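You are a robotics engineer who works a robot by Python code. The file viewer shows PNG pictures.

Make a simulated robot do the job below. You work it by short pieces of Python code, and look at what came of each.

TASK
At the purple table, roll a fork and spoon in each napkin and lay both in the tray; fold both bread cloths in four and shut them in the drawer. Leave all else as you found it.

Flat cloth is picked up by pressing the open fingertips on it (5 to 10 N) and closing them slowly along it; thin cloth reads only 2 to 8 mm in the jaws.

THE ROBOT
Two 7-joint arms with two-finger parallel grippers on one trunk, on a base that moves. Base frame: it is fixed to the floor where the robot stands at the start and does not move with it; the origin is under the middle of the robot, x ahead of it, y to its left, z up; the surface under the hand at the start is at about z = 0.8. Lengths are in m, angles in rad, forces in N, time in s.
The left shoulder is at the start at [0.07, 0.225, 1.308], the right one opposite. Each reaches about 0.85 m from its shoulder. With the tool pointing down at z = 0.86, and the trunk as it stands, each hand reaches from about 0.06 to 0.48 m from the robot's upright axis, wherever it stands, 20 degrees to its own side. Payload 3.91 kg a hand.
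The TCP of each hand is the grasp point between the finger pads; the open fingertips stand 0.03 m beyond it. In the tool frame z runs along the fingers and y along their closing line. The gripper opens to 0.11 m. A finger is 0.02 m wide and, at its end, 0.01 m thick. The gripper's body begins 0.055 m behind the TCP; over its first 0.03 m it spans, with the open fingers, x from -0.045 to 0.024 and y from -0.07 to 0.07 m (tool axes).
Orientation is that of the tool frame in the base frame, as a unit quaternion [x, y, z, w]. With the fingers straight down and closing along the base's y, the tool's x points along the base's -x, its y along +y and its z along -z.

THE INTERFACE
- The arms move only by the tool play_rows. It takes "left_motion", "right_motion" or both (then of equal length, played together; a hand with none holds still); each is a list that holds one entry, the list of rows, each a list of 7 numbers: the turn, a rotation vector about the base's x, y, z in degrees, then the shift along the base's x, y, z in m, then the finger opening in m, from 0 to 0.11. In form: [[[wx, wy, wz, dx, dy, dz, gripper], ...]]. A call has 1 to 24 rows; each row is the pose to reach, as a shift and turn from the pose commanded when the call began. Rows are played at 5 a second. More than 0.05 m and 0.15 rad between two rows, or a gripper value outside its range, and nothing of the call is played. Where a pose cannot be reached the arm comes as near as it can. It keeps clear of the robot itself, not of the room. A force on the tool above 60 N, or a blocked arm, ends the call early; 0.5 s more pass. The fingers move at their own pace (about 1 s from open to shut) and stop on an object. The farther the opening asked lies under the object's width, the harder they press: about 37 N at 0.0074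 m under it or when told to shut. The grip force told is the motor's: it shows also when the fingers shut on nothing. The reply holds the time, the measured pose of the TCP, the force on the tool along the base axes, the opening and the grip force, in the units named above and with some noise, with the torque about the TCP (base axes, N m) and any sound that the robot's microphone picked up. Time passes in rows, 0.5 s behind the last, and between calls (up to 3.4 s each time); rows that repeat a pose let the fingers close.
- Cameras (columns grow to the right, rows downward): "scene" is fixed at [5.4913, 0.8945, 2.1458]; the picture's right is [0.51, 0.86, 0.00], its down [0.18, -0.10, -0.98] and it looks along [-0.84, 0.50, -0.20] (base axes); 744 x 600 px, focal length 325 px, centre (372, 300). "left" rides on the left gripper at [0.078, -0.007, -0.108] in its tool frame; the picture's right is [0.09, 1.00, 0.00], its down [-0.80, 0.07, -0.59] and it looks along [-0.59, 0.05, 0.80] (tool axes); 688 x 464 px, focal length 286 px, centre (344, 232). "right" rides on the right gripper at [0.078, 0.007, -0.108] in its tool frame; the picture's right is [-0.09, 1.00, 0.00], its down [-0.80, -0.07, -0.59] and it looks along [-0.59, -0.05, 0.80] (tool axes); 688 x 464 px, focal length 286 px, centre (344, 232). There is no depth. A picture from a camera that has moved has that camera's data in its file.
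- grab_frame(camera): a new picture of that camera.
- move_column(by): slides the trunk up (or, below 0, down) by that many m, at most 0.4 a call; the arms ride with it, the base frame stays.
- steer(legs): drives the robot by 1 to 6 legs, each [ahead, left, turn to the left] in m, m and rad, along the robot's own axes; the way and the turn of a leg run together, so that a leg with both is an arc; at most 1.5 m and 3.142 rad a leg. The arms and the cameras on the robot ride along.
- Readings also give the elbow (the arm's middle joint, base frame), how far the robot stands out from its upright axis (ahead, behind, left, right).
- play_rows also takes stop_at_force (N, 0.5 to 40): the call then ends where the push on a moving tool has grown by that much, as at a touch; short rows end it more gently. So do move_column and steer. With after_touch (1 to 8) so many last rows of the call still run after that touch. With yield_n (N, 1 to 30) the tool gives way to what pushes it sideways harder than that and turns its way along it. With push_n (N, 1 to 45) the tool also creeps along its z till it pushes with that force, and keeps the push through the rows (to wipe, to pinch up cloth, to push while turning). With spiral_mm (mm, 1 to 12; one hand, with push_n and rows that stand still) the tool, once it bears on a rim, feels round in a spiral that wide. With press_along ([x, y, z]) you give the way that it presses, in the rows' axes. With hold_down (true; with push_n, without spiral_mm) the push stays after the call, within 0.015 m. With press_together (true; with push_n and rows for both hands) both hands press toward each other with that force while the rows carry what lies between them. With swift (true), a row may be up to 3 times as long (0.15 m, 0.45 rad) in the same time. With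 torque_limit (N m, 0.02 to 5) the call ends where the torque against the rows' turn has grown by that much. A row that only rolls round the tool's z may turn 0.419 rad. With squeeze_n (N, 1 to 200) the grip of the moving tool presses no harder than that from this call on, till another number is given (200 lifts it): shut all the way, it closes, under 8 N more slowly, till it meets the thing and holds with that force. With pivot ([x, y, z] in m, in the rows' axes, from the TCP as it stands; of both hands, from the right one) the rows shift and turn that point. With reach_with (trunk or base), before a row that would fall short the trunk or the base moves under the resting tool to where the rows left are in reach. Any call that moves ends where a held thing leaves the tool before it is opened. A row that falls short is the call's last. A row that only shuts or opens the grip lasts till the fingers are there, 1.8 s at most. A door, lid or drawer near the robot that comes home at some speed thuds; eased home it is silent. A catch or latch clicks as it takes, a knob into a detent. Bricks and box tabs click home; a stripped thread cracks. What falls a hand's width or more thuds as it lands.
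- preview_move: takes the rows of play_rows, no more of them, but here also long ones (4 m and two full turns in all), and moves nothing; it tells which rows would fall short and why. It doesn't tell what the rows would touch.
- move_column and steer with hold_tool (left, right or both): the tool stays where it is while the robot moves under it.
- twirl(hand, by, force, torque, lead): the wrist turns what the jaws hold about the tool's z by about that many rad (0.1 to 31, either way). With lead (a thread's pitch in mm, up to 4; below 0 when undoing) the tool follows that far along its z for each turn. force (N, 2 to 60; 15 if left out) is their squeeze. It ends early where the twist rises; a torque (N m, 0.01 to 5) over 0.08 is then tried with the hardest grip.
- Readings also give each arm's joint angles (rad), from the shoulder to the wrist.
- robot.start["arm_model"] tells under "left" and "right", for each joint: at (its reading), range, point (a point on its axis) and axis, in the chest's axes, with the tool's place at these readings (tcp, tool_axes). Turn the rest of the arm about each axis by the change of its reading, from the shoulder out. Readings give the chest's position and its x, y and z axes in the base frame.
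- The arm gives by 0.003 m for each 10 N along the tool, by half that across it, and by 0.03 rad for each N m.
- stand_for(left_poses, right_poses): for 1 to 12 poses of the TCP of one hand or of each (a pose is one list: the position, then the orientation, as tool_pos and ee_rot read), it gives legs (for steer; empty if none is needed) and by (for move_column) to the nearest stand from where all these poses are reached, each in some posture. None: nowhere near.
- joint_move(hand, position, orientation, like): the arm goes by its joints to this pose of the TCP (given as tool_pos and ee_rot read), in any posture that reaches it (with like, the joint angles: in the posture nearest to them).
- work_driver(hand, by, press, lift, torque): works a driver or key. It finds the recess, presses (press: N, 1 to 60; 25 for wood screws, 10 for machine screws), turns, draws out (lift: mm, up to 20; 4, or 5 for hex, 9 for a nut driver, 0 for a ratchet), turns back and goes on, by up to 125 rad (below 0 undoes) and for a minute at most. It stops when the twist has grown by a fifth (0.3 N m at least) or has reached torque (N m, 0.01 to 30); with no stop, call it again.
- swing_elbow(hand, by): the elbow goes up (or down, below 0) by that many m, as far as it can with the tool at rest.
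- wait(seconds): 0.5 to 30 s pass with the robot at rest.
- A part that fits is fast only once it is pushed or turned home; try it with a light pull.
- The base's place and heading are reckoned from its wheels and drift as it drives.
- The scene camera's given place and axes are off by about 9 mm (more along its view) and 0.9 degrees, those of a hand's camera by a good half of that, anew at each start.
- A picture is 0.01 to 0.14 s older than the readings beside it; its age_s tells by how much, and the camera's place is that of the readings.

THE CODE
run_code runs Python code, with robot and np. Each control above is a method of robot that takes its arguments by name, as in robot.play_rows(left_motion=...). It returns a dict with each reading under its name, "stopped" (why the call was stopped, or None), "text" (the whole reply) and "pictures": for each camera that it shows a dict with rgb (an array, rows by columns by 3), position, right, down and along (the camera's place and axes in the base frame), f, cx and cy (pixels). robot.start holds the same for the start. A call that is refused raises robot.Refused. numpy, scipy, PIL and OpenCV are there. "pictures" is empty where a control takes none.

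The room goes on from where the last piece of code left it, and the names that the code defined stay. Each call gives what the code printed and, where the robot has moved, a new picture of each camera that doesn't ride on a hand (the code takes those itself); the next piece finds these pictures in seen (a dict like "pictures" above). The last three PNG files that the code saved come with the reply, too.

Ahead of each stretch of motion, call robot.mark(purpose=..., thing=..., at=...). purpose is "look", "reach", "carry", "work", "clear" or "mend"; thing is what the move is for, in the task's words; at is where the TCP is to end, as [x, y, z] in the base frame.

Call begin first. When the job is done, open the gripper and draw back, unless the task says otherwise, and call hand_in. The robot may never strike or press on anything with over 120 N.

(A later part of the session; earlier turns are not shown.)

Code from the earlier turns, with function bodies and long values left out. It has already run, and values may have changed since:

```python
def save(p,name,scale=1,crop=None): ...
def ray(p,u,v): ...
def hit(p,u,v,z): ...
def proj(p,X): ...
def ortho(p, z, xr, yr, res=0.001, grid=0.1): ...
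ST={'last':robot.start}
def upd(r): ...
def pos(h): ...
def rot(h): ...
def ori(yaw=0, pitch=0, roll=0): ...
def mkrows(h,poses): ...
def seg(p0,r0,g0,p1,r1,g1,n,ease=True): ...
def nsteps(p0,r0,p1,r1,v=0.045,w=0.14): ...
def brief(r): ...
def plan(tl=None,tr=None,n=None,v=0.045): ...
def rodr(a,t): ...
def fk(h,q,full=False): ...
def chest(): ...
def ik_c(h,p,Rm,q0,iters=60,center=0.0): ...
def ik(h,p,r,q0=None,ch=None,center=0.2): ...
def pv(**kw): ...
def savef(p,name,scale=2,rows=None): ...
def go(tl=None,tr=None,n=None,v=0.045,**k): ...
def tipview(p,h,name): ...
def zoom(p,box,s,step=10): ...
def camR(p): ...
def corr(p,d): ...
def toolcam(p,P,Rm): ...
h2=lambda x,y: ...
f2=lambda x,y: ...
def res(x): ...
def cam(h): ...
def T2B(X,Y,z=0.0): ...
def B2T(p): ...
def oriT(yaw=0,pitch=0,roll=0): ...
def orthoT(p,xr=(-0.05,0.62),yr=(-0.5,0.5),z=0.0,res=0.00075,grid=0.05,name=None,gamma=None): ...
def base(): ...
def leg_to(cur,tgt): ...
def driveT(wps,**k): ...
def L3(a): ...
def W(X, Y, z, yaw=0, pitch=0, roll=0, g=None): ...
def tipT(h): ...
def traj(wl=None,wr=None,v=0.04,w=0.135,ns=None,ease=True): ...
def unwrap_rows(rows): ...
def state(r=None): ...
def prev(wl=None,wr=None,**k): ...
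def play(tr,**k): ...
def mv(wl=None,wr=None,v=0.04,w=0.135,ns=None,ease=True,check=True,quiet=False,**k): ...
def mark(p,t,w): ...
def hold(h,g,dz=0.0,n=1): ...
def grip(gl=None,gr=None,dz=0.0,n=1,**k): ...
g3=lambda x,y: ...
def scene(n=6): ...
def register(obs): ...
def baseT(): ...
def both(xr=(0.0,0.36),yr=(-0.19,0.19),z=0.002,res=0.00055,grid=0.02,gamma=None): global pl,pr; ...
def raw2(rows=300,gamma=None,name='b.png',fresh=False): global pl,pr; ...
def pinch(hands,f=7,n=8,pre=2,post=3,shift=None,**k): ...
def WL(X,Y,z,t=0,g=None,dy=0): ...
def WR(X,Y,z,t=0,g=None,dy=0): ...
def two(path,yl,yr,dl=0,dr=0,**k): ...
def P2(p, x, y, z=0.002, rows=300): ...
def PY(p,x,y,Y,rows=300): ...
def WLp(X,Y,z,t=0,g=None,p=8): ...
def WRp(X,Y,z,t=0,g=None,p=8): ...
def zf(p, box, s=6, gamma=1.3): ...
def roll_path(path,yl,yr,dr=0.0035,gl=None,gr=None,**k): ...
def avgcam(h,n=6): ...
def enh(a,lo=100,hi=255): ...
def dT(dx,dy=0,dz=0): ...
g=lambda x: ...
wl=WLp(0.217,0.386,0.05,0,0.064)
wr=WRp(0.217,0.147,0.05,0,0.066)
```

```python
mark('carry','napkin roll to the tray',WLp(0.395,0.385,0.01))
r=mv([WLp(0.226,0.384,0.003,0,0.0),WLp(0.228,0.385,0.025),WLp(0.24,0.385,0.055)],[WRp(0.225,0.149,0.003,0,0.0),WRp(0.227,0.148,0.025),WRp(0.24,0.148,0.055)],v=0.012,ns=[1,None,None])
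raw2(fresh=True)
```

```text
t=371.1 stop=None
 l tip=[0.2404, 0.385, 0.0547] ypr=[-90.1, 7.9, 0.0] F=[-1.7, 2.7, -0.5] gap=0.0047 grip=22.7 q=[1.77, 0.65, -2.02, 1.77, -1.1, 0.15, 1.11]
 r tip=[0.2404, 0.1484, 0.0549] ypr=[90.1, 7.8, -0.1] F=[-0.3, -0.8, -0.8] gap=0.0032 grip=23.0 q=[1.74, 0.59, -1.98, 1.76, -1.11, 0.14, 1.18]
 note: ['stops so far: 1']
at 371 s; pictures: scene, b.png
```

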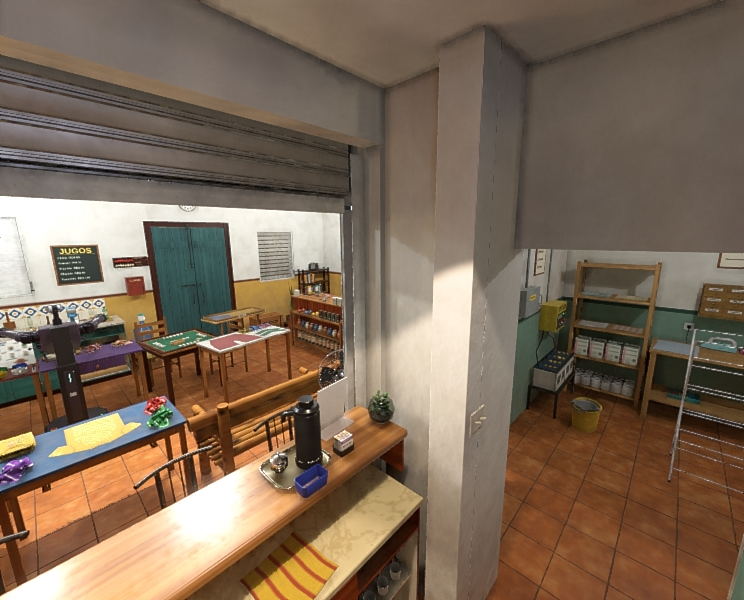

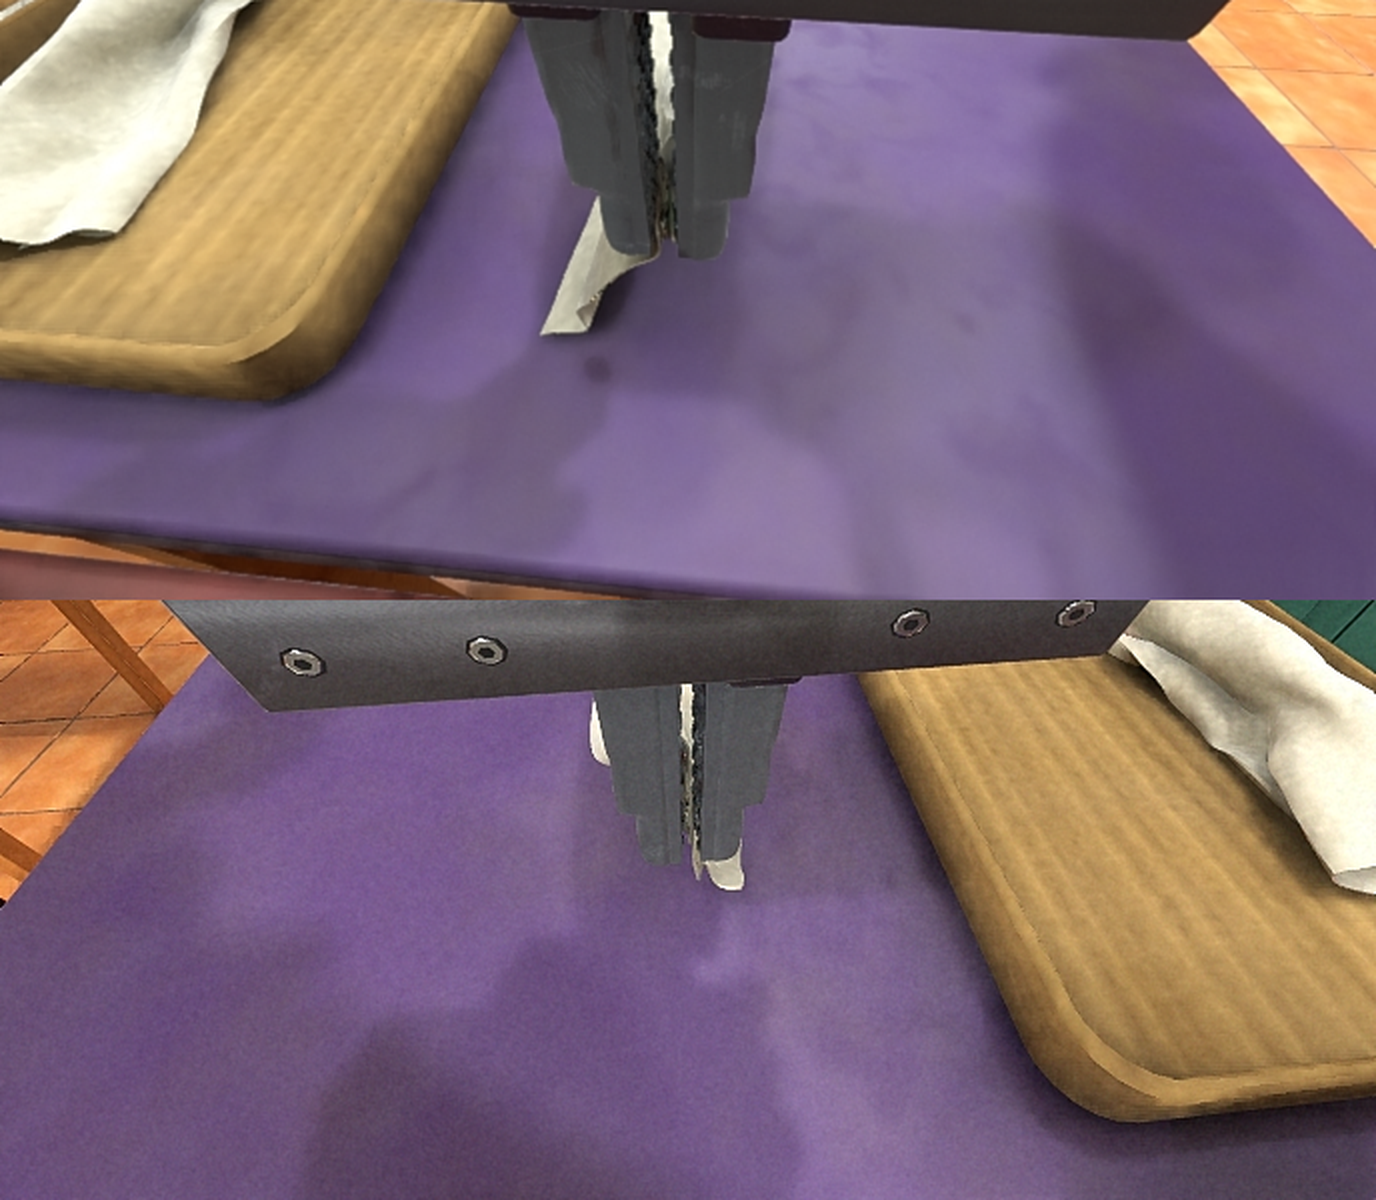

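```python
P=[(0.30,0.055,0),(0.34,0.050,0),(0.372,0.046,0)]
print(prev([WLp(x,0.385,z,t) for x,z,t in P+[(0.385,0.028,0),(0.412,0.012,2)]],[WRp(x,0.148,z,t) for x,z,t in P+[(0.385,0.028,0),(0.412,0.012,2)]]))
r=mv([WLp(x,0.385,z,t) for x,z,t in P],[WRp(x,0.148,z,t) for x,z,t in P],v=0.015)
raw2(fresh=True)
```

```text
(6, 'every row is in reach')
t=374.3 stop=None
 l tip=[0.3721, 0.3851, 0.0453] ypr=[-90.1, 7.9, 0.0] F=[-1.6, 2.1, -1.0] gap=0.0047 grip=23.2 q=[1.7, 0.32, -2.09, 1.09, -1.08, 0.42, 0.83]
 r tip=[0.3728, 0.148, 0.0457] ypr=[90.1, 8.2, -0.2] F=[-0.1, -1.3, -2.4] gap=0.0032 grip=23.1 q=[1.69, 0.28, -2.06, 1.08, -1.09, 0.4, 0.87]
 note: ['stops so far: 1']
at 374 s; pictures: scene, b.png
```

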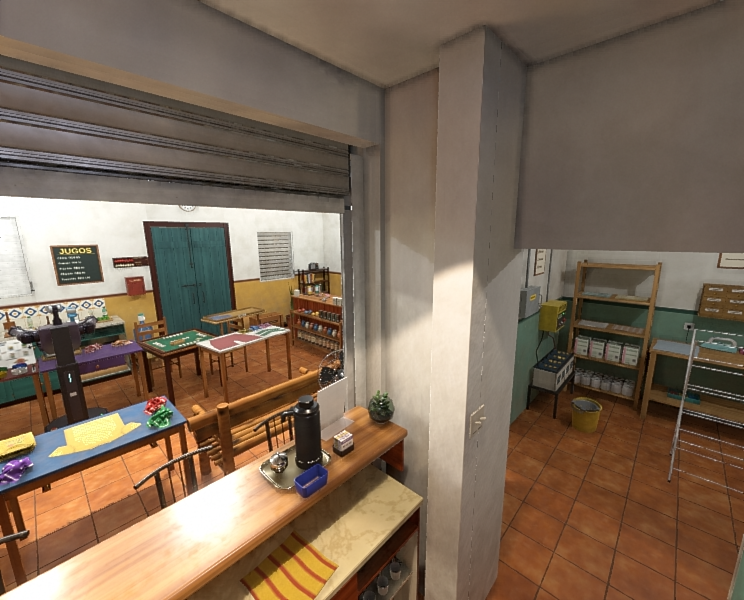

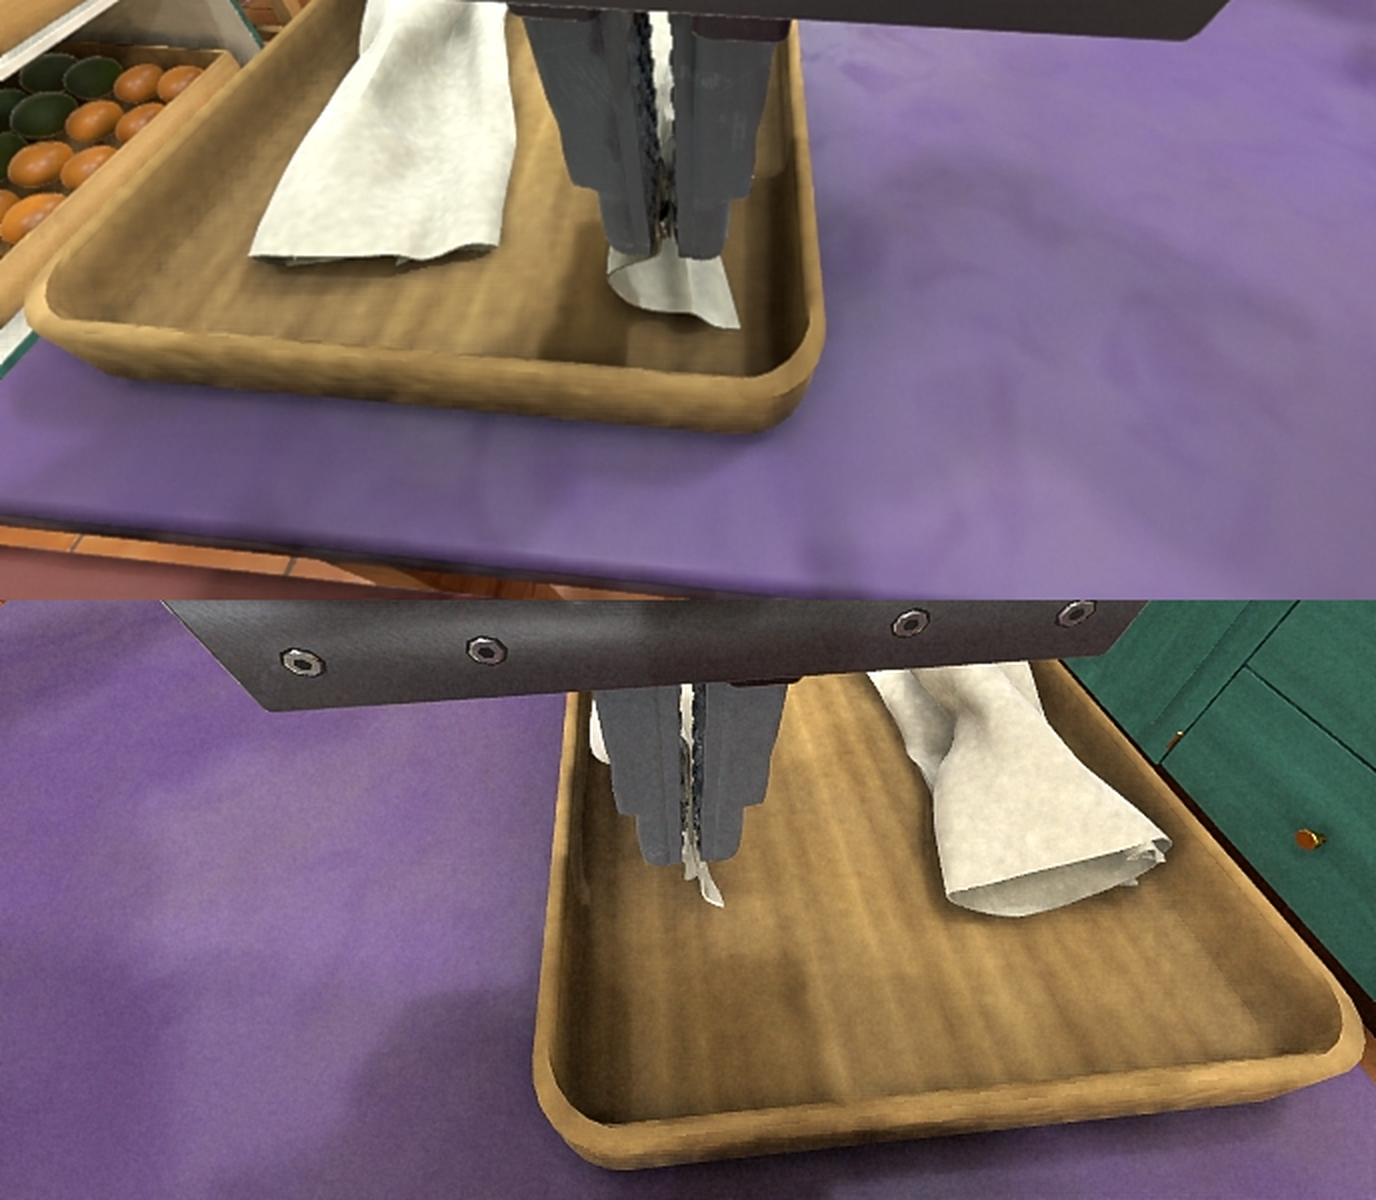

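```python
P=[(0.382,0.033,0),(0.397,0.023,0),(0.412,0.016,0)]
r=mv([WLp(x,0.385,z,t) for x,z,t in P],[WRp(x,0.148,z,t) for x,z,t in P],v=0.008)
raw2(fresh=True)
```

```text
t=377.1 stop=None
 l tip=[0.4117, 0.3852, 0.0158] ypr=[-89.6, 8.0, -0.0] F=[-1.8, 1.8, -0.3] gap=0.0047 grip=23.5 q=[1.6, 0.13, -2.18, 0.72, -1.05, 0.57, 0.73]
 r tip=[0.4106, 0.1481, 0.0165] ypr=[90.1, 7.8, 0.3] F=[-0.7, -1.1, 0.4] gap=0.0032 grip=23.4 q=[1.59, 0.09, -2.17, 0.7, -1.07, 0.55, 0.76]
 note: ['stops so far: 1']
at 377 s; pictures: scene, b.png
```

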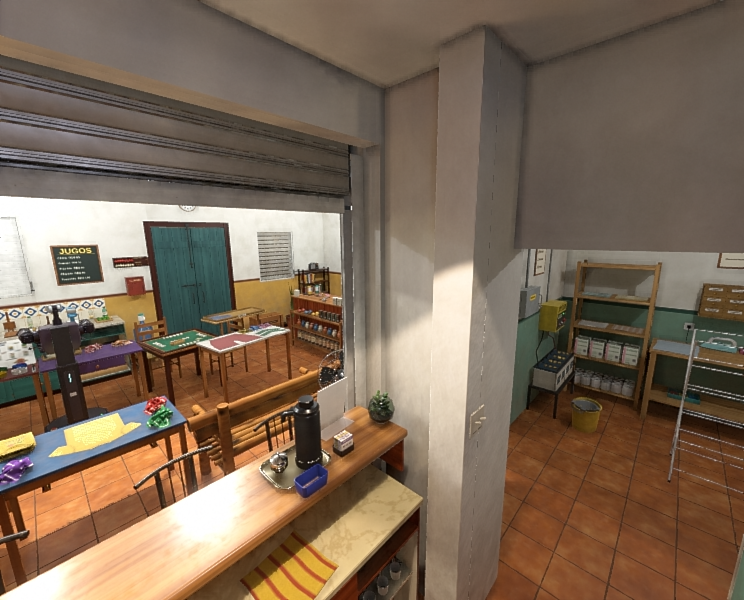

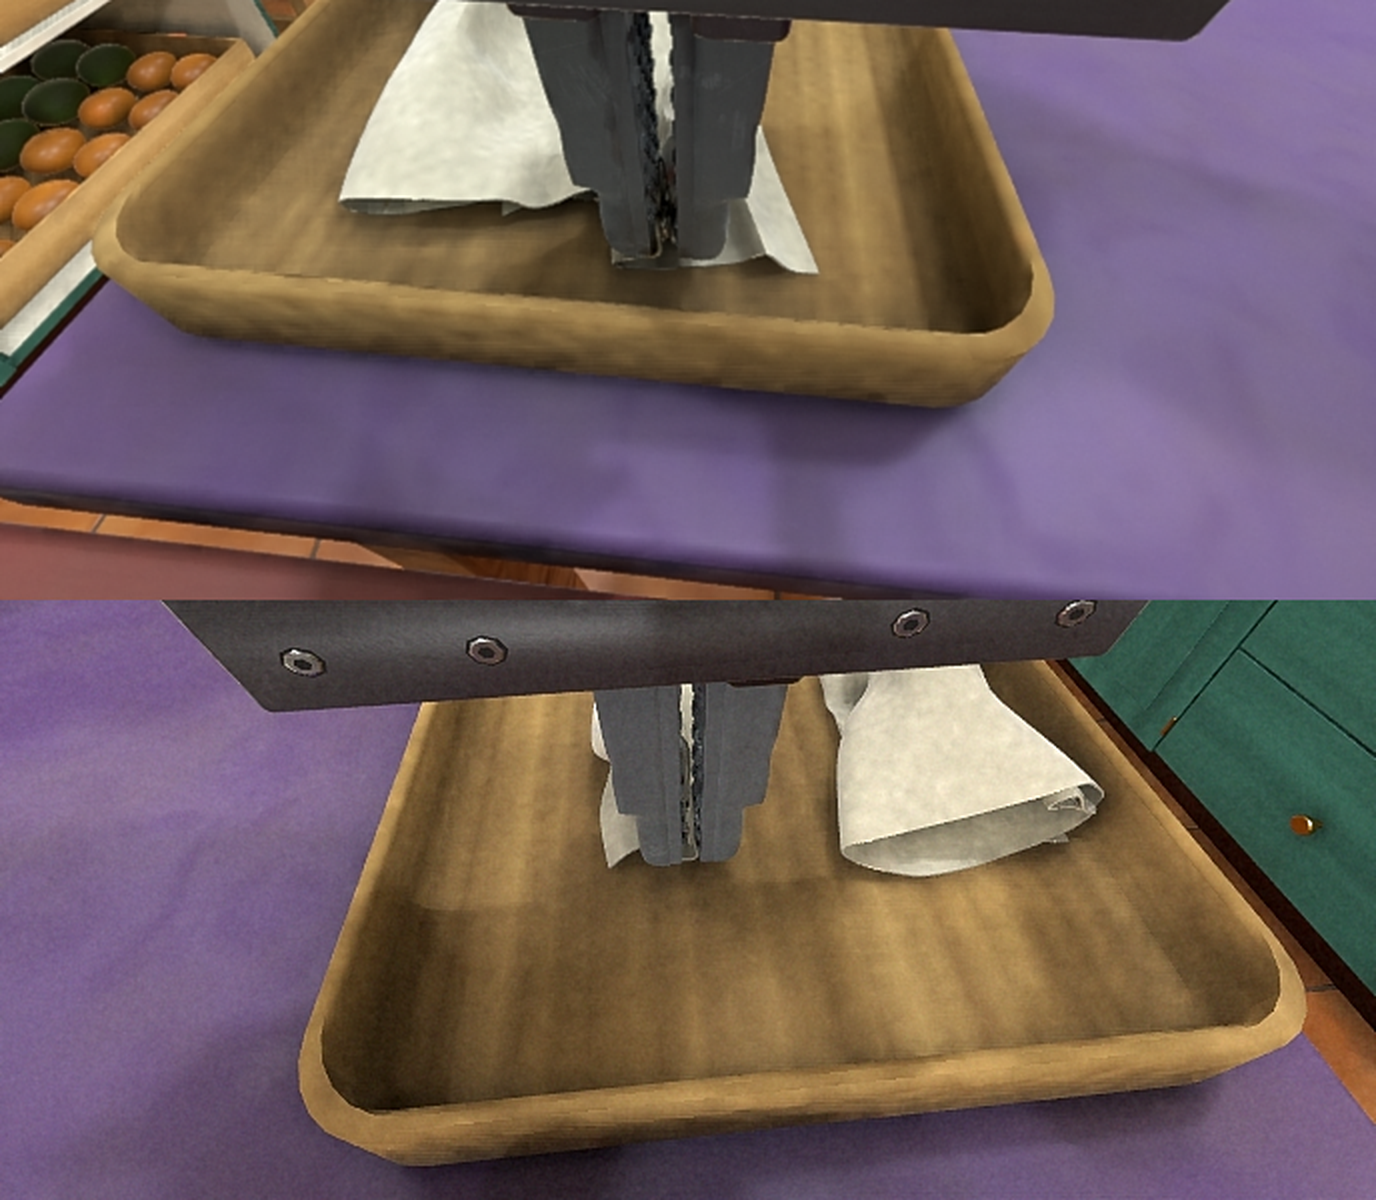

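```python
r=mv([WLp(0.412,0.385,0.012,0,0.0)],[WRp(0.411,0.148,0.012,0,0.0)],v=0.008)
mark('clear','napkin roll',WLp(0.40,0.40,0.07,3))
r=mv([WLp(0.412,0.385,0.012,0,0.022),WLp(0.412,0.388,0.025,0,0.03),WLp(0.40,0.395,0.07,3,0.07)],[WRp(0.411,0.148,0.012,0,0.022),WRp(0.411,0.145,0.025,0,0.03),WRp(0.40,0.14,0.07,3,0.07)],v=0.02,ns=[3,2,3],ease=False)
raw2(fresh=True)
both((0.3,0.56),(0.08,0.46),z=0.008)
```

```text
t=377.8 stop=None
 l tip=[0.4113, 0.3846, 0.0125] ypr=[-90.1, 8.0, -0.2] F=[-1.4, 1.4, -0.4] gap=0.0047 grip=23.6 q=[1.59, 0.13, -2.19, 0.71, -1.04, 0.57, 0.72]
 r tip=[0.4117, 0.1476, 0.0121] ypr=[89.6, 8.3, -0.2] F=[0.2, -2.0, 2.4] gap=0.0032 grip=23.0 q=[1.58, 0.09, -2.16, 0.7, -1.05, 0.54, 0.76]
 note: ['stops so far: 1']
t=380.6 stop=None
 l tip=[0.3997, 0.3957, 0.0699] ypr=[-90.3, 8.1, 2.9] F=[-1.2, 0.6, 0.5] gap=0.0695 grip=0.1 q=[1.74, 0.31, -2.11, 1.03, -1.08, 0.45, 0.79]
 r tip=[0.3996, 0.1397, 0.0698] ypr=[90.6, 7.8, -3.0] F=[-1.1, -0.1, -1.4] gap=0.0701 grip=0.1 q=[1.73, 0.26, -2.09, 1.01, -1.09, 0.43, 0.84]
 note: ['stops so far: 1']
at 381 s; pictures: scene, b.png, a.png
```

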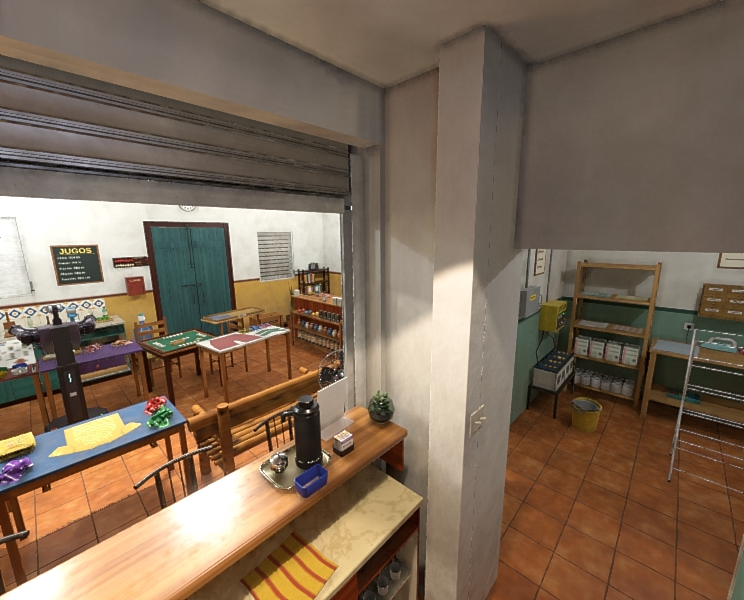

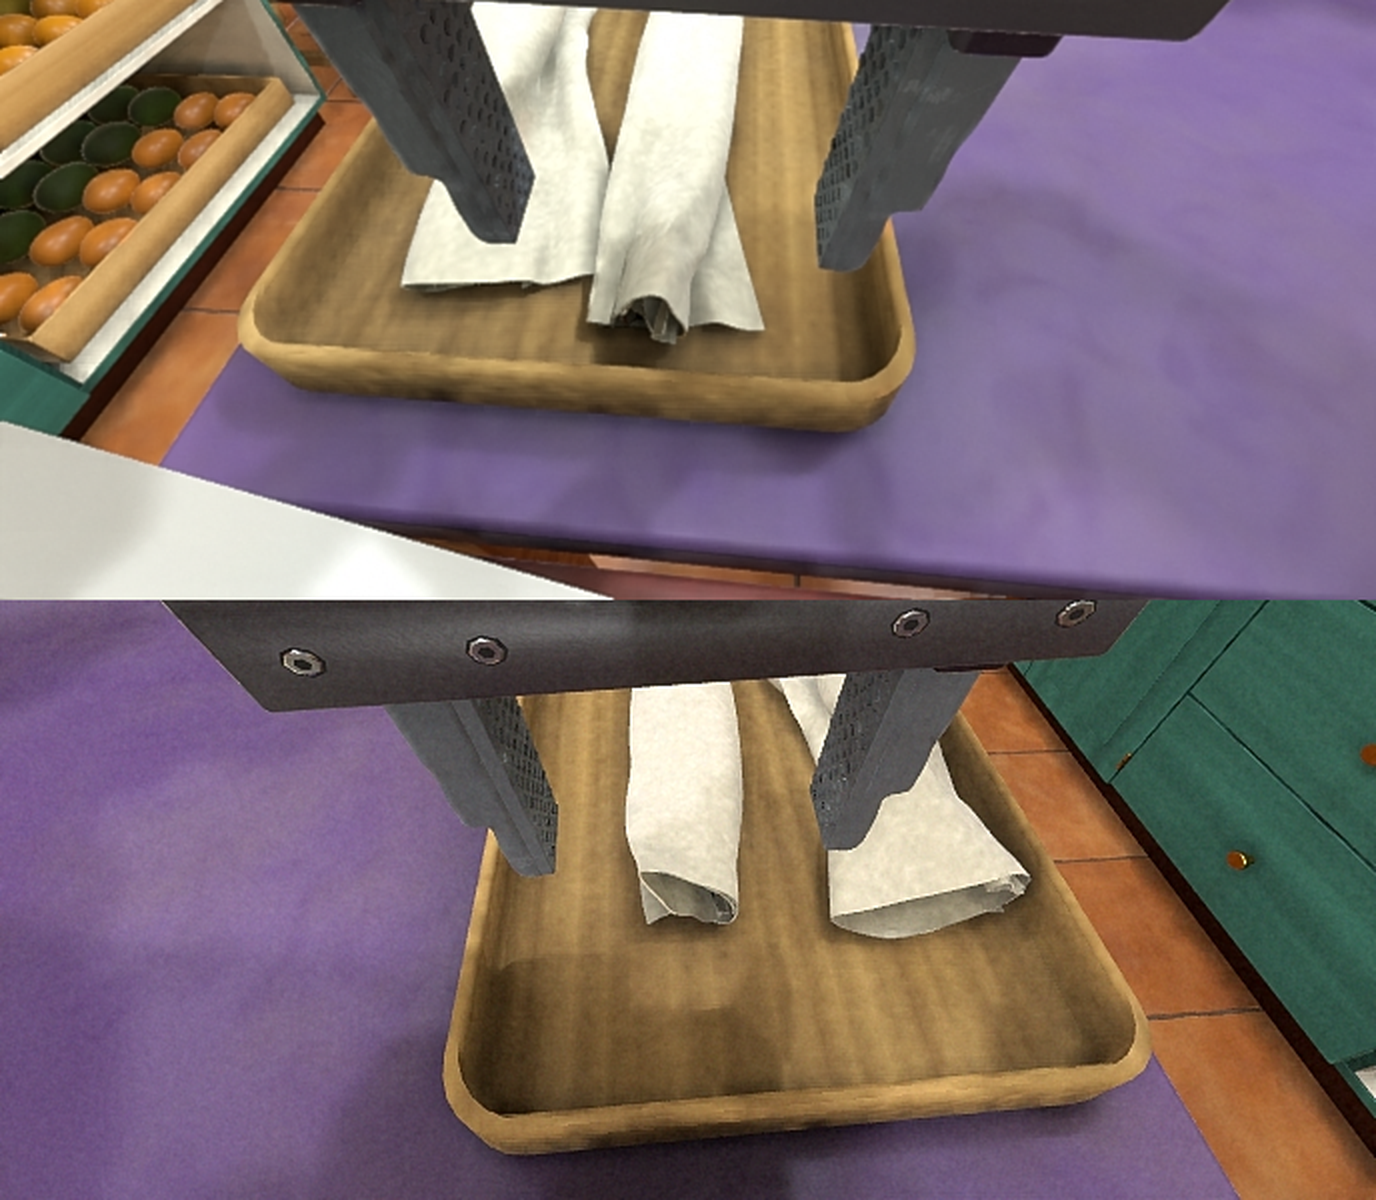

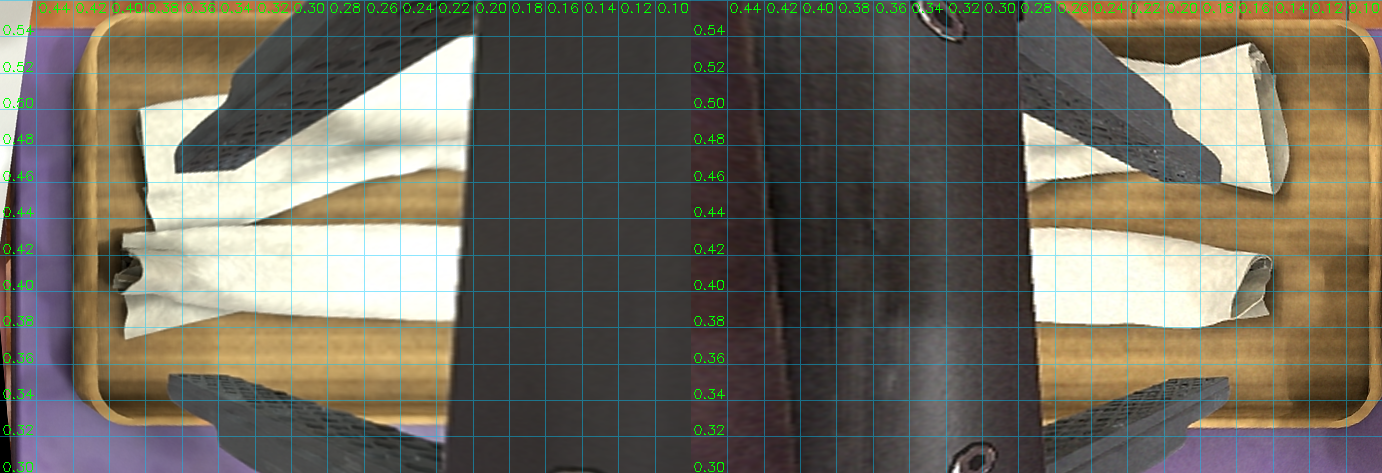

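```python
for t in (8,12,15,18):
    print(t,'R',prev(None,[WR(0.47,0.262,0.07,t,0.058),WR(0.487,0.262,0.01,t,0.058)])[1][:160])
for t in (8,12,15):
    print(t,'L',prev([WL(0.47,0.268,0.07,t,0.058),WL(0.487,0.268,0.01,t,0.058)],[WRp(0.38,0.08,0.08,0)])[1][:160])
for t in (8,12,15):
    print(t,'LR',prev([WLp(0.45,0.385,0.05,t),WLp(0.492,0.385,0.012,t)],[WRp(0.45,0.148,0.05,t),WRp(0.492,0.148,0.012,t)])[1][:160])
```

```text
8 R right hand would fall short: row 4, 5, 6, 7 (row 4: joint 3 at its end (1 is at the shoulder); short by 0.017 m and 0.017 rad; no clear posture reaches the last
12 R right hand would fall short: row 5, 6, 7 (row 5: joint 3 at its end (1 is at the shoulder); short by 0.025 m and 0.035 rad; the last pose is in reach with the t
15 R right hand would fall short: row 5, 6, 7 (row 5: joint 3 at its end (1 is at the shoulder); short by 0.009 m and 0.017 rad; the last pose is in reach with the t
18 R every row is in reach
8 L left hand would fall short: row 4, 5, 6, 7 (row 4: joint 3 at its end (1 is at the shoulder); short by 0.006 m and 0.017 rad; the last pose is in reach with the
12 L left hand would fall short: row 5, 6, 7 (row 5: joint 3 at its end (1 is at the shoulder); short by 0.013 m and 0.017 rad; the last pose is in reach with the tr
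15 L left hand would fall short: row 6, 7 (row 6: joint 3 at its end (1 is at the shoulder); short by 0.024 m and 0.0 rad; another posture of the arm reaches the las
8 LR left hand would fall short: row 4 (row 4: joint 3 at its end (1 is at the shoulder); short by 0.014 m and 0.0 rad; another posture of the arm reaches the last p
12 LR every row is in reach
15 LR every row is in reach
at 381 s; pictures: scene
```

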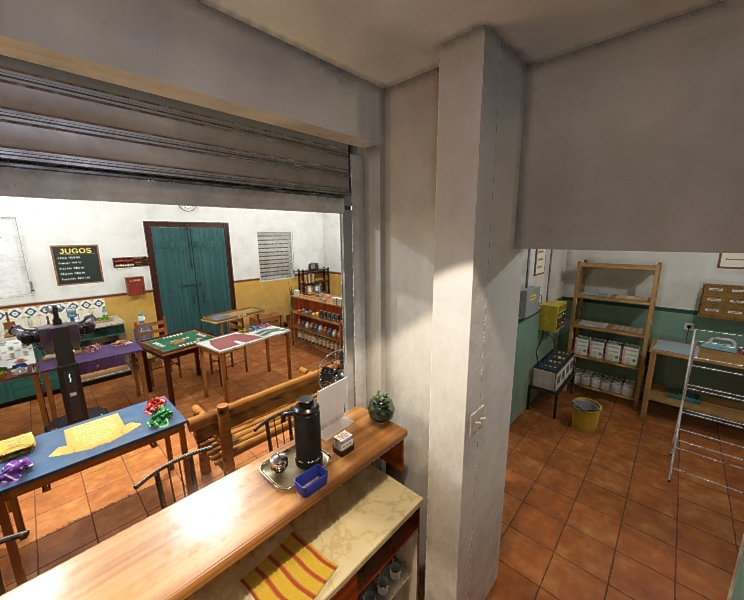

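```python
for t in (12,15):
    for p in (8,12):
        print(t,p,prev(None,[WRp(0.47,0.262,0.07,t,0.058,p=p),WRp(0.487,0.262,0.01,t,0.058,p=p)])[1][:120])
```

```text
12 8 right hand would fall short: row 6, 7 (row 6: joint 3 at its end (1 is at the shoulder); short by 0.03 m and 0.0 rad; th
12 12 right hand would fall short: row 5, 6 (row 5: joint 3 at its end (1 is at the shoulder); short by 0.006 m and 0.0 rad; a
15 8 every row is in reach
15 12 every row is in reach
at 381 s; pictures: scene
```

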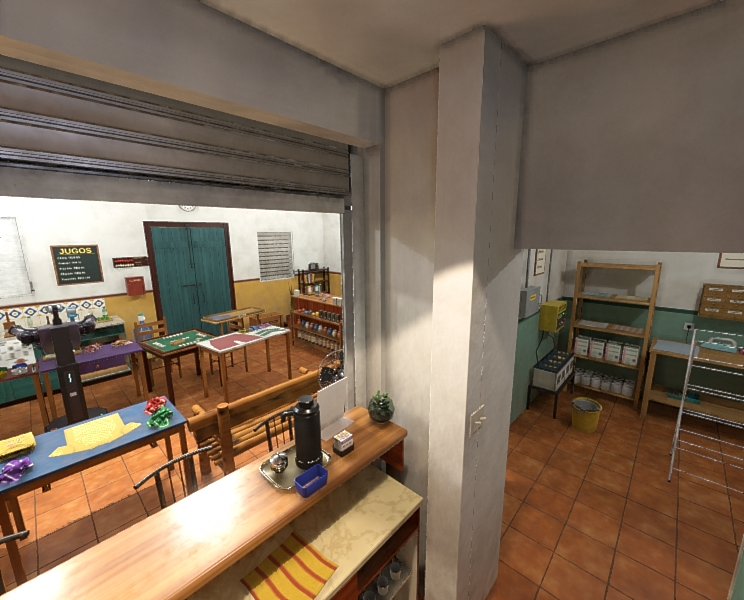

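```python
wr=WRp(0.474,0.262,0.06,15,0.056)
mark('mend','napkin roll (too loose): grip it to wind it tighter',WRp(0.487,0.262,0.01,15))
r=mv([WLp(0.31,0.395,0.085,0,0.06),WLp(0.25,0.42,0.09,0,0.05,p=14),W(0.22,0.465,0.09,-68,26,0,0.05)],[WRp(0.42,0.16,0.075,7,0.06),WRp(0.45,0.21,0.07,12,0.056),wr],v=0.035)
raw2(fresh=True)
both((0.36,0.56),(0.08,0.46),z=0.012)
```

```text
t=383.6 stop=None
 l tip=[0.2208, 0.465, 0.0899] ypr=[-68.2, 26.0, 0.1] F=[-1.3, -0.4, 2.1] gap=0.0505 grip=0.2 q=[1.78, 1.24, -1.98, 2.02, -0.94, 0.15, 1.17]
 r tip=[0.4737, 0.2622, 0.0596] ypr=[92.2, 7.8, -14.8] F=[-0.6, -0.1, -0.3] gap=0.0560 grip=0.0 q=[1.56, -0.23, -2.21, 0.38, -0.96, 0.5, 0.86]
 note: ['stops so far: 1']
at 384 s; pictures: scene, b.png, a.png
```

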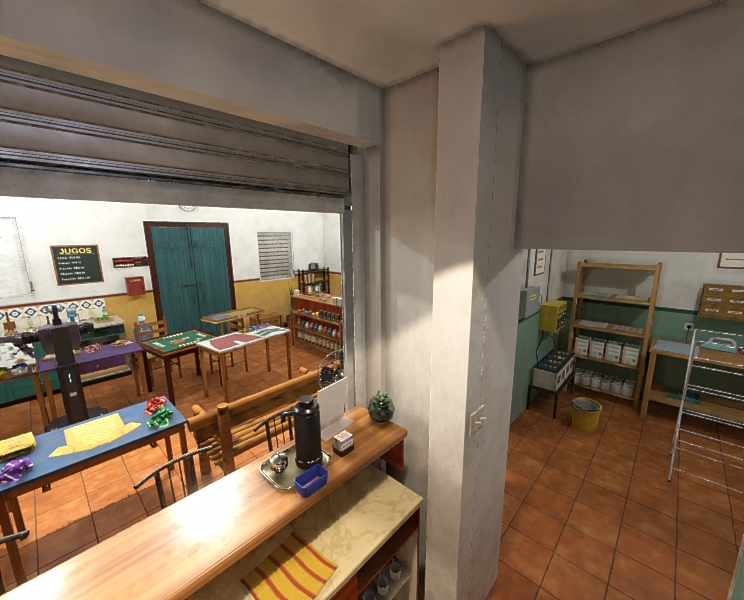

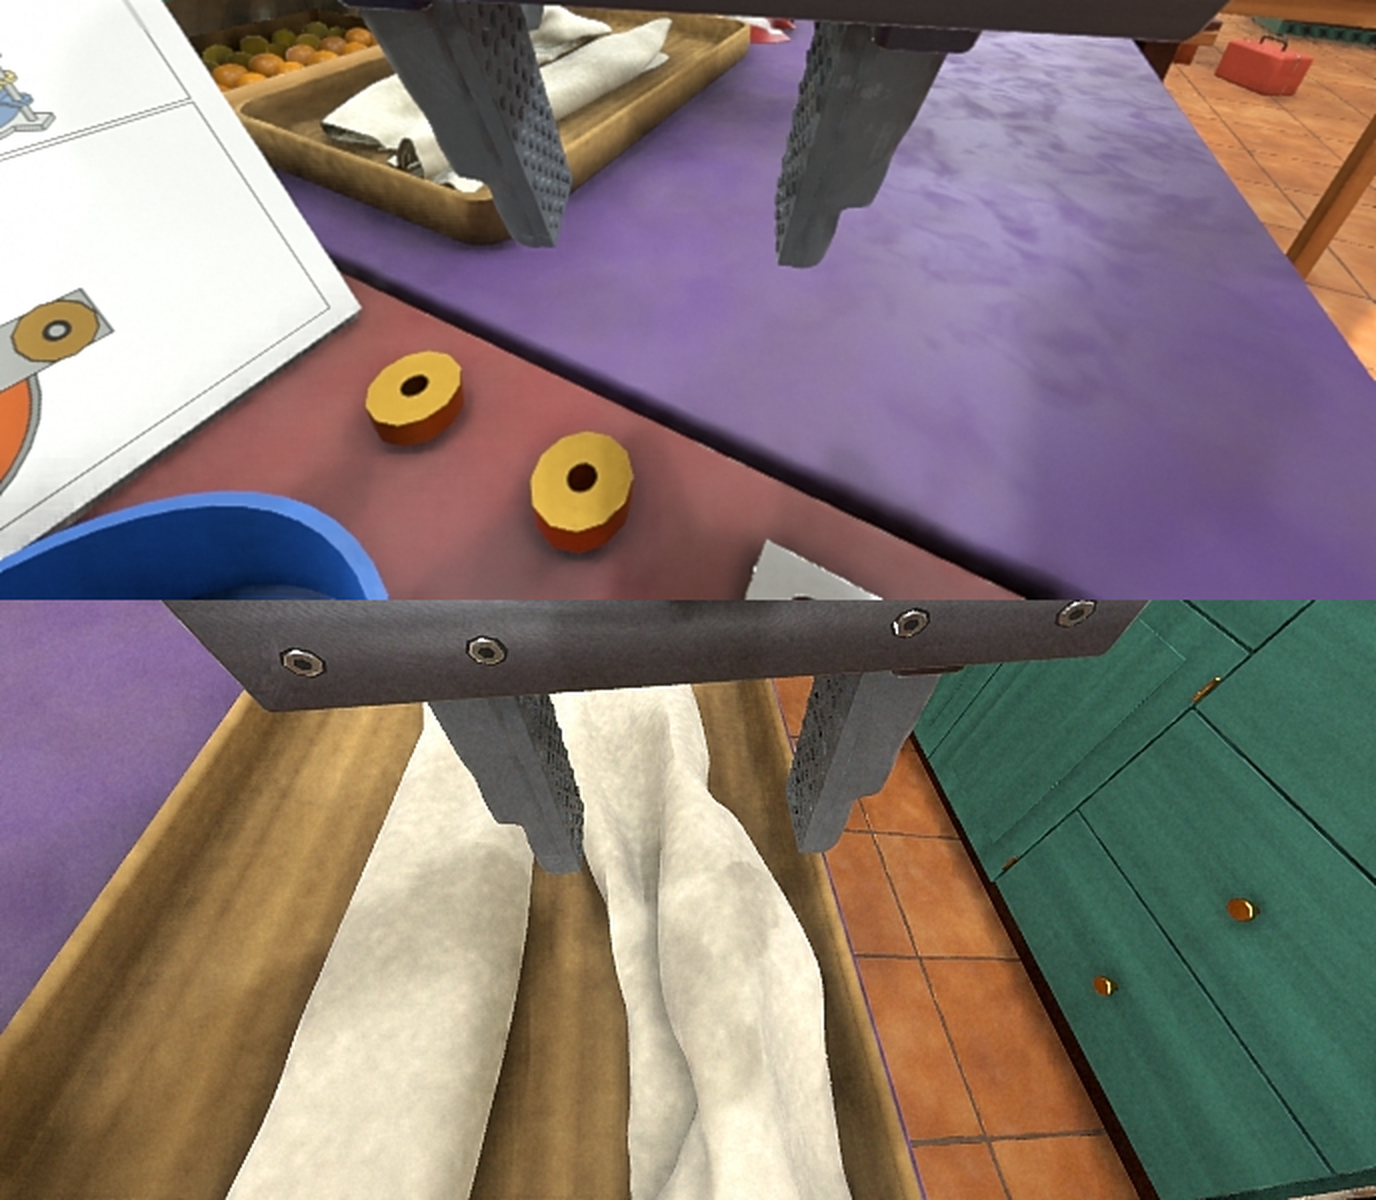

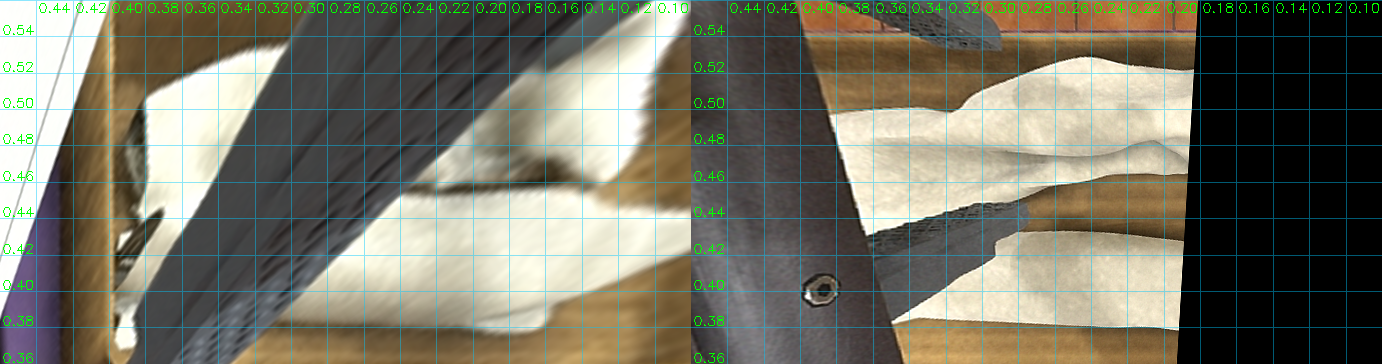

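```python
r=mv(None,[WRp(0.481,0.288,0.045,16,0.05),WRp(0.488,0.288,0.0175,16,0.05)],v=0.015,stop_at_force=6)
raw2(fresh=True)
```

```text
NOT PLAYED: right hand would fall short: row 4, 5 (row 4: joint 3 at its end (1 is at the shoulder); short by 0.016 m and 0.0 rad; another posture of the arm reaches the last pose; with reach_with the robot looks for a place from which the rows are in reach)
Traceback (most recent call last):
  File "code127", line 1, in <module>
    r=mv(None,[WRp(0.481,0.288,0.045,16,0.05),WRp(0.488,0.288,0.0175,16,0.05)],v=0.015,stop_at_force=6)
  File "code14", line 60, in mv
    if 'every row is in reach' not in t: print('NOT PLAYED:',t); raise RuntimeError('reach')
                                                                 ^^^^^^^^^^^^^^^^^^^^^^^^^^^
RuntimeError: reach
at 384 s; pictures: scene
```

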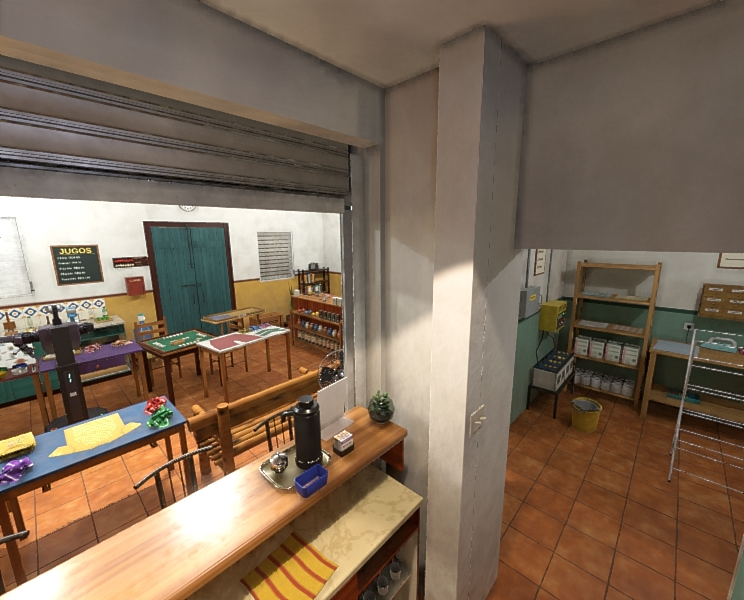

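```python
for t in (16,18,20,22):
    for p in (8,12,16):
        print(t,p,prev(None,[WRp(0.481,0.286,0.045,t,0.05,p=p),WRp(0.488,0.286,0.0175,t,0.05,p=p),WRp(0.489,0.286,0.011,t,0.0,p=p)],v=0.015)[1][:130])
print(ST['last'].keys())
```

```text
16 8 right hand would fall short: row 4, 5, 6 (row 4: joint 3 at its end (1 is at the shoulder); short by 0.01 m and 0.0 rad; another p
16 12 right hand would fall short: row 5, 6 (row 5: joint 3 at its end (1 is at the shoulder); short by 0.005 m and 0.0 rad; another pos
16 16 every row is in reach
18 8 right hand would fall short: row 5, 6 (row 5: joint 3 at its end (1 is at the shoulder); short by 0.007 m and 0.0 rad; another pos
18 12 every row is in reach
18 16 every row is in reach
20 8 every row is in reach
20 12 every row is in reach
20 16 every row is in reach
22 8 every row is in reach
22 12 every row is in reach
22 16 every row is in reach
dict_keys(['stopped', 'text', 'clock', 'left_tool_pos', 'left_ee_rot', 'left_force', 'left_wrist_torque', 'left_finger_gap', 'left_grip_force', 'left_joint angles', 'left_elbow', 'right_tool_pos', 'right_ee_rot', 'right_force', 'right_wrist_torque', 'right_finger_gap', 'right_grip_force', 'right_joint angles', 'right_elbow', "left joints allow a turn about the tool's z of", "right joints allow a turn about the tool's z of", 'trunk travel left (down, up)', 'robot x, y, heading', 'stands out', 'chest position', 'chest axes', 'stops so far', 'pictures'])
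at 384 s; pictures: scene
```

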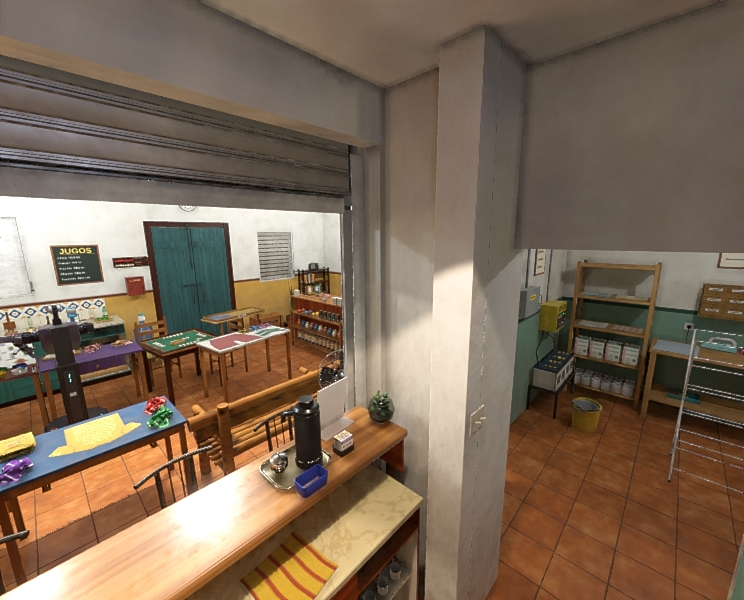

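```python
r=mv(None,[WRp(0.481,0.287,0.045,18,0.048,p=12),WRp(0.489,0.287,0.017,18,0.048,p=12)],v=0.015,stop_at_force=6)
raw2(fresh=True)
```

```text
t=386.4 stop=stopped in row 5 (right hand): the force on the tool changed by as much as was asked; the commanded pose now lies on the row's line, as far along as the tool got
 l tip=[0.2211, 0.4652, 0.0897] ypr=[-68.3, 26.0, 0.2] F=[-1.4, 0.0, 1.0] gap=0.0505 grip=0.1 q=[1.78, 1.24, -1.98, 2.02, -0.94, 0.15, 1.17]
 r tip=[0.4875, 0.2872, 0.0247] ypr=[93.8, 11.3, -18.5] F=[-2.6, -0.4, -0.1] gap=0.0471 grip=0.0 q=[1.44, -0.3, -2.36, 0.25, -0.74, 0.57, 0.98]
 note: ['stops so far: 1', "stopped in row 5 (right hand): the force on the tool changed by as much as was asked; the commanded pose now lies on the row's line, as far along as the tool got"]
at 387 s; pictures: scene, b.png
```

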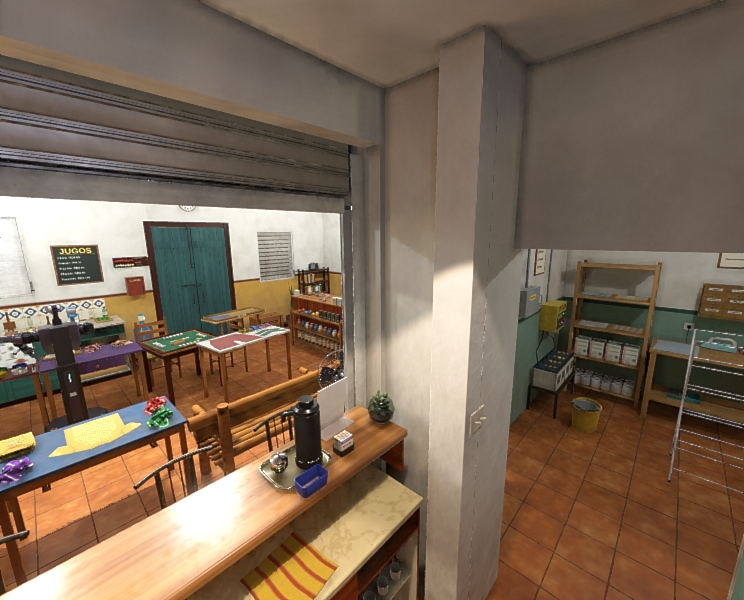

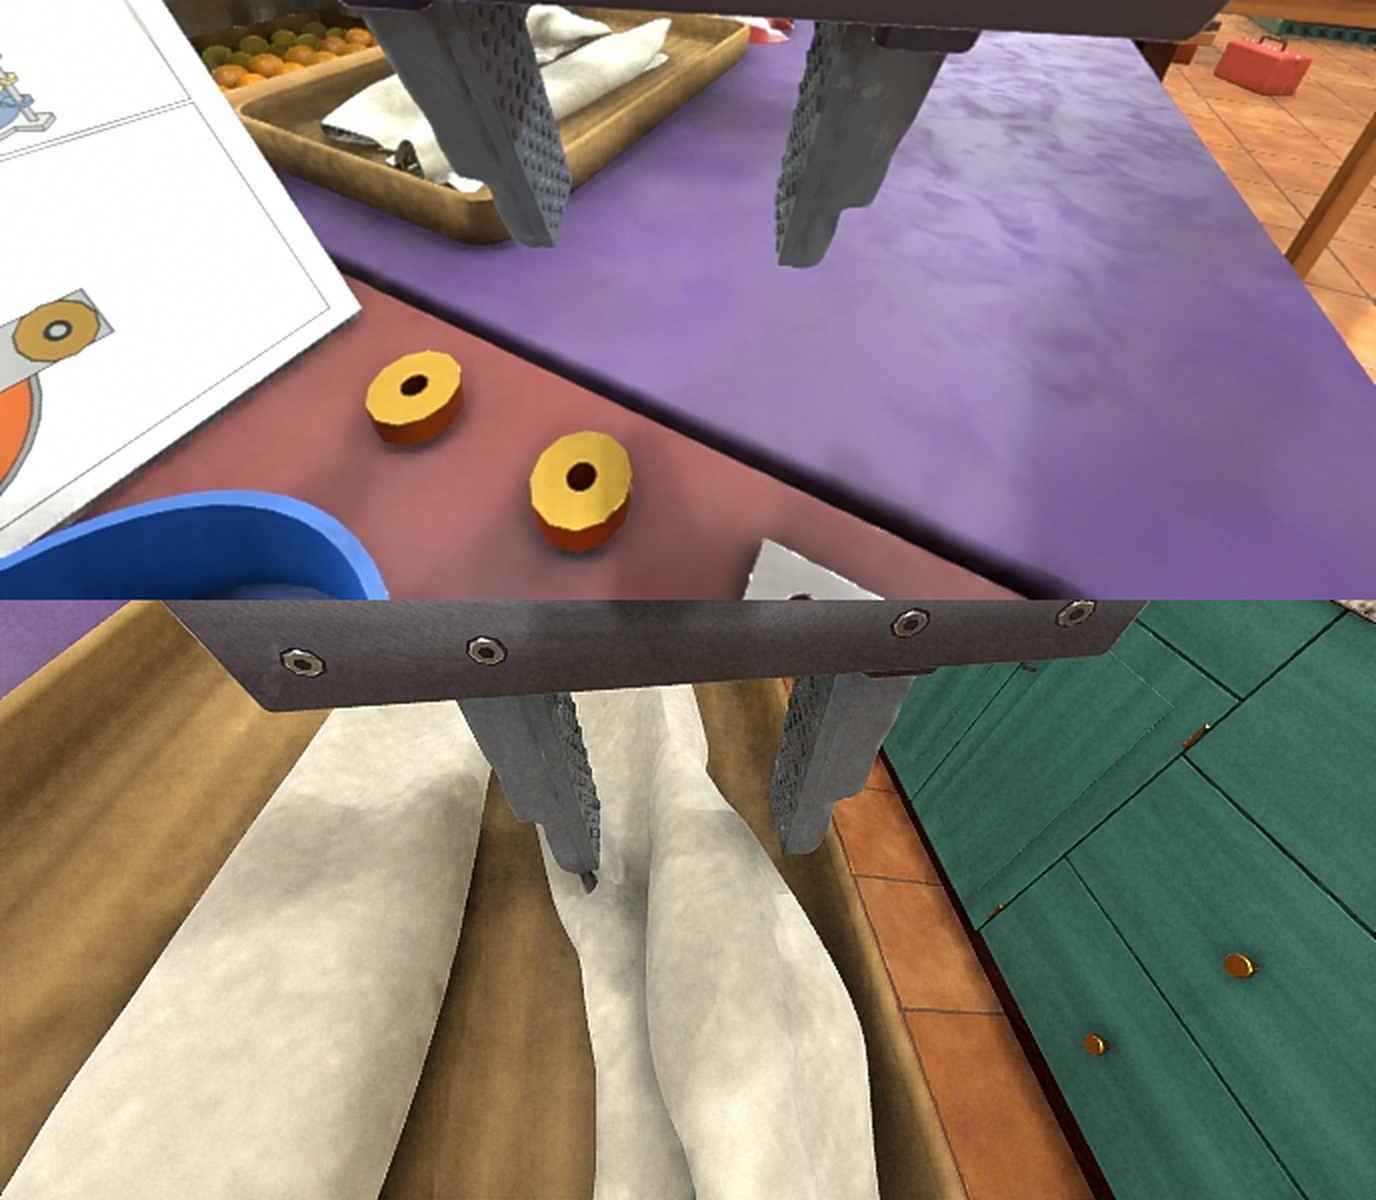

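```python
r=mv(None,[WRp(0.484,0.286,0.031,18,0.055,p=12),WRp(0.481,0.286,0.031,18,0.061,p=12)],v=0.015,ns=[1,2],ease=False)
r=mv(None,[WRp(0.482,0.286,0.018,18,0.061,p=12)],v=0.006,stop_at_force=6)
raw2(fresh=True)
```

```text
t=388.3 stop=None
 l tip=[0.2207, 0.4653, 0.09] ypr=[-68.2, 26.0, 0.1] F=[-1.7, 1.2, 0.5] gap=0.0505 grip=0.2 q=[1.78, 1.24, -1.98, 2.02, -0.94, 0.15, 1.17]
 r tip=[0.4803, 0.2855, 0.0315] ypr=[93.7, 11.7, -18.5] F=[-1.8, 1.0, 0.1] gap=0.0612 grip=0.0 q=[1.5, -0.21, -2.18, 0.41, -0.82, 0.41, 0.89]
 note: ['stops so far: 1']
t=389.4 stop=None
 l tip=[0.2203, 0.4653, 0.0903] ypr=[-68.2, 26.0, 0.1] F=[-1.3, 0.9, 0.7] gap=0.0505 grip=0.1 q=[1.78, 1.24, -1.98, 2.02, -0.94, 0.15, 1.17]
 r tip=[0.4823, 0.2866, 0.0191] ypr=[93.8, 11.3, -18.1] F=[-0.6, -0.5, 2.4] gap=0.0610 grip=0.1 q=[1.46, -0.28, -2.34, 0.31, -0.74, 0.54, 0.98]
 note: ['stops so far: 1']
at 389 s; pictures: scene, b.png
```

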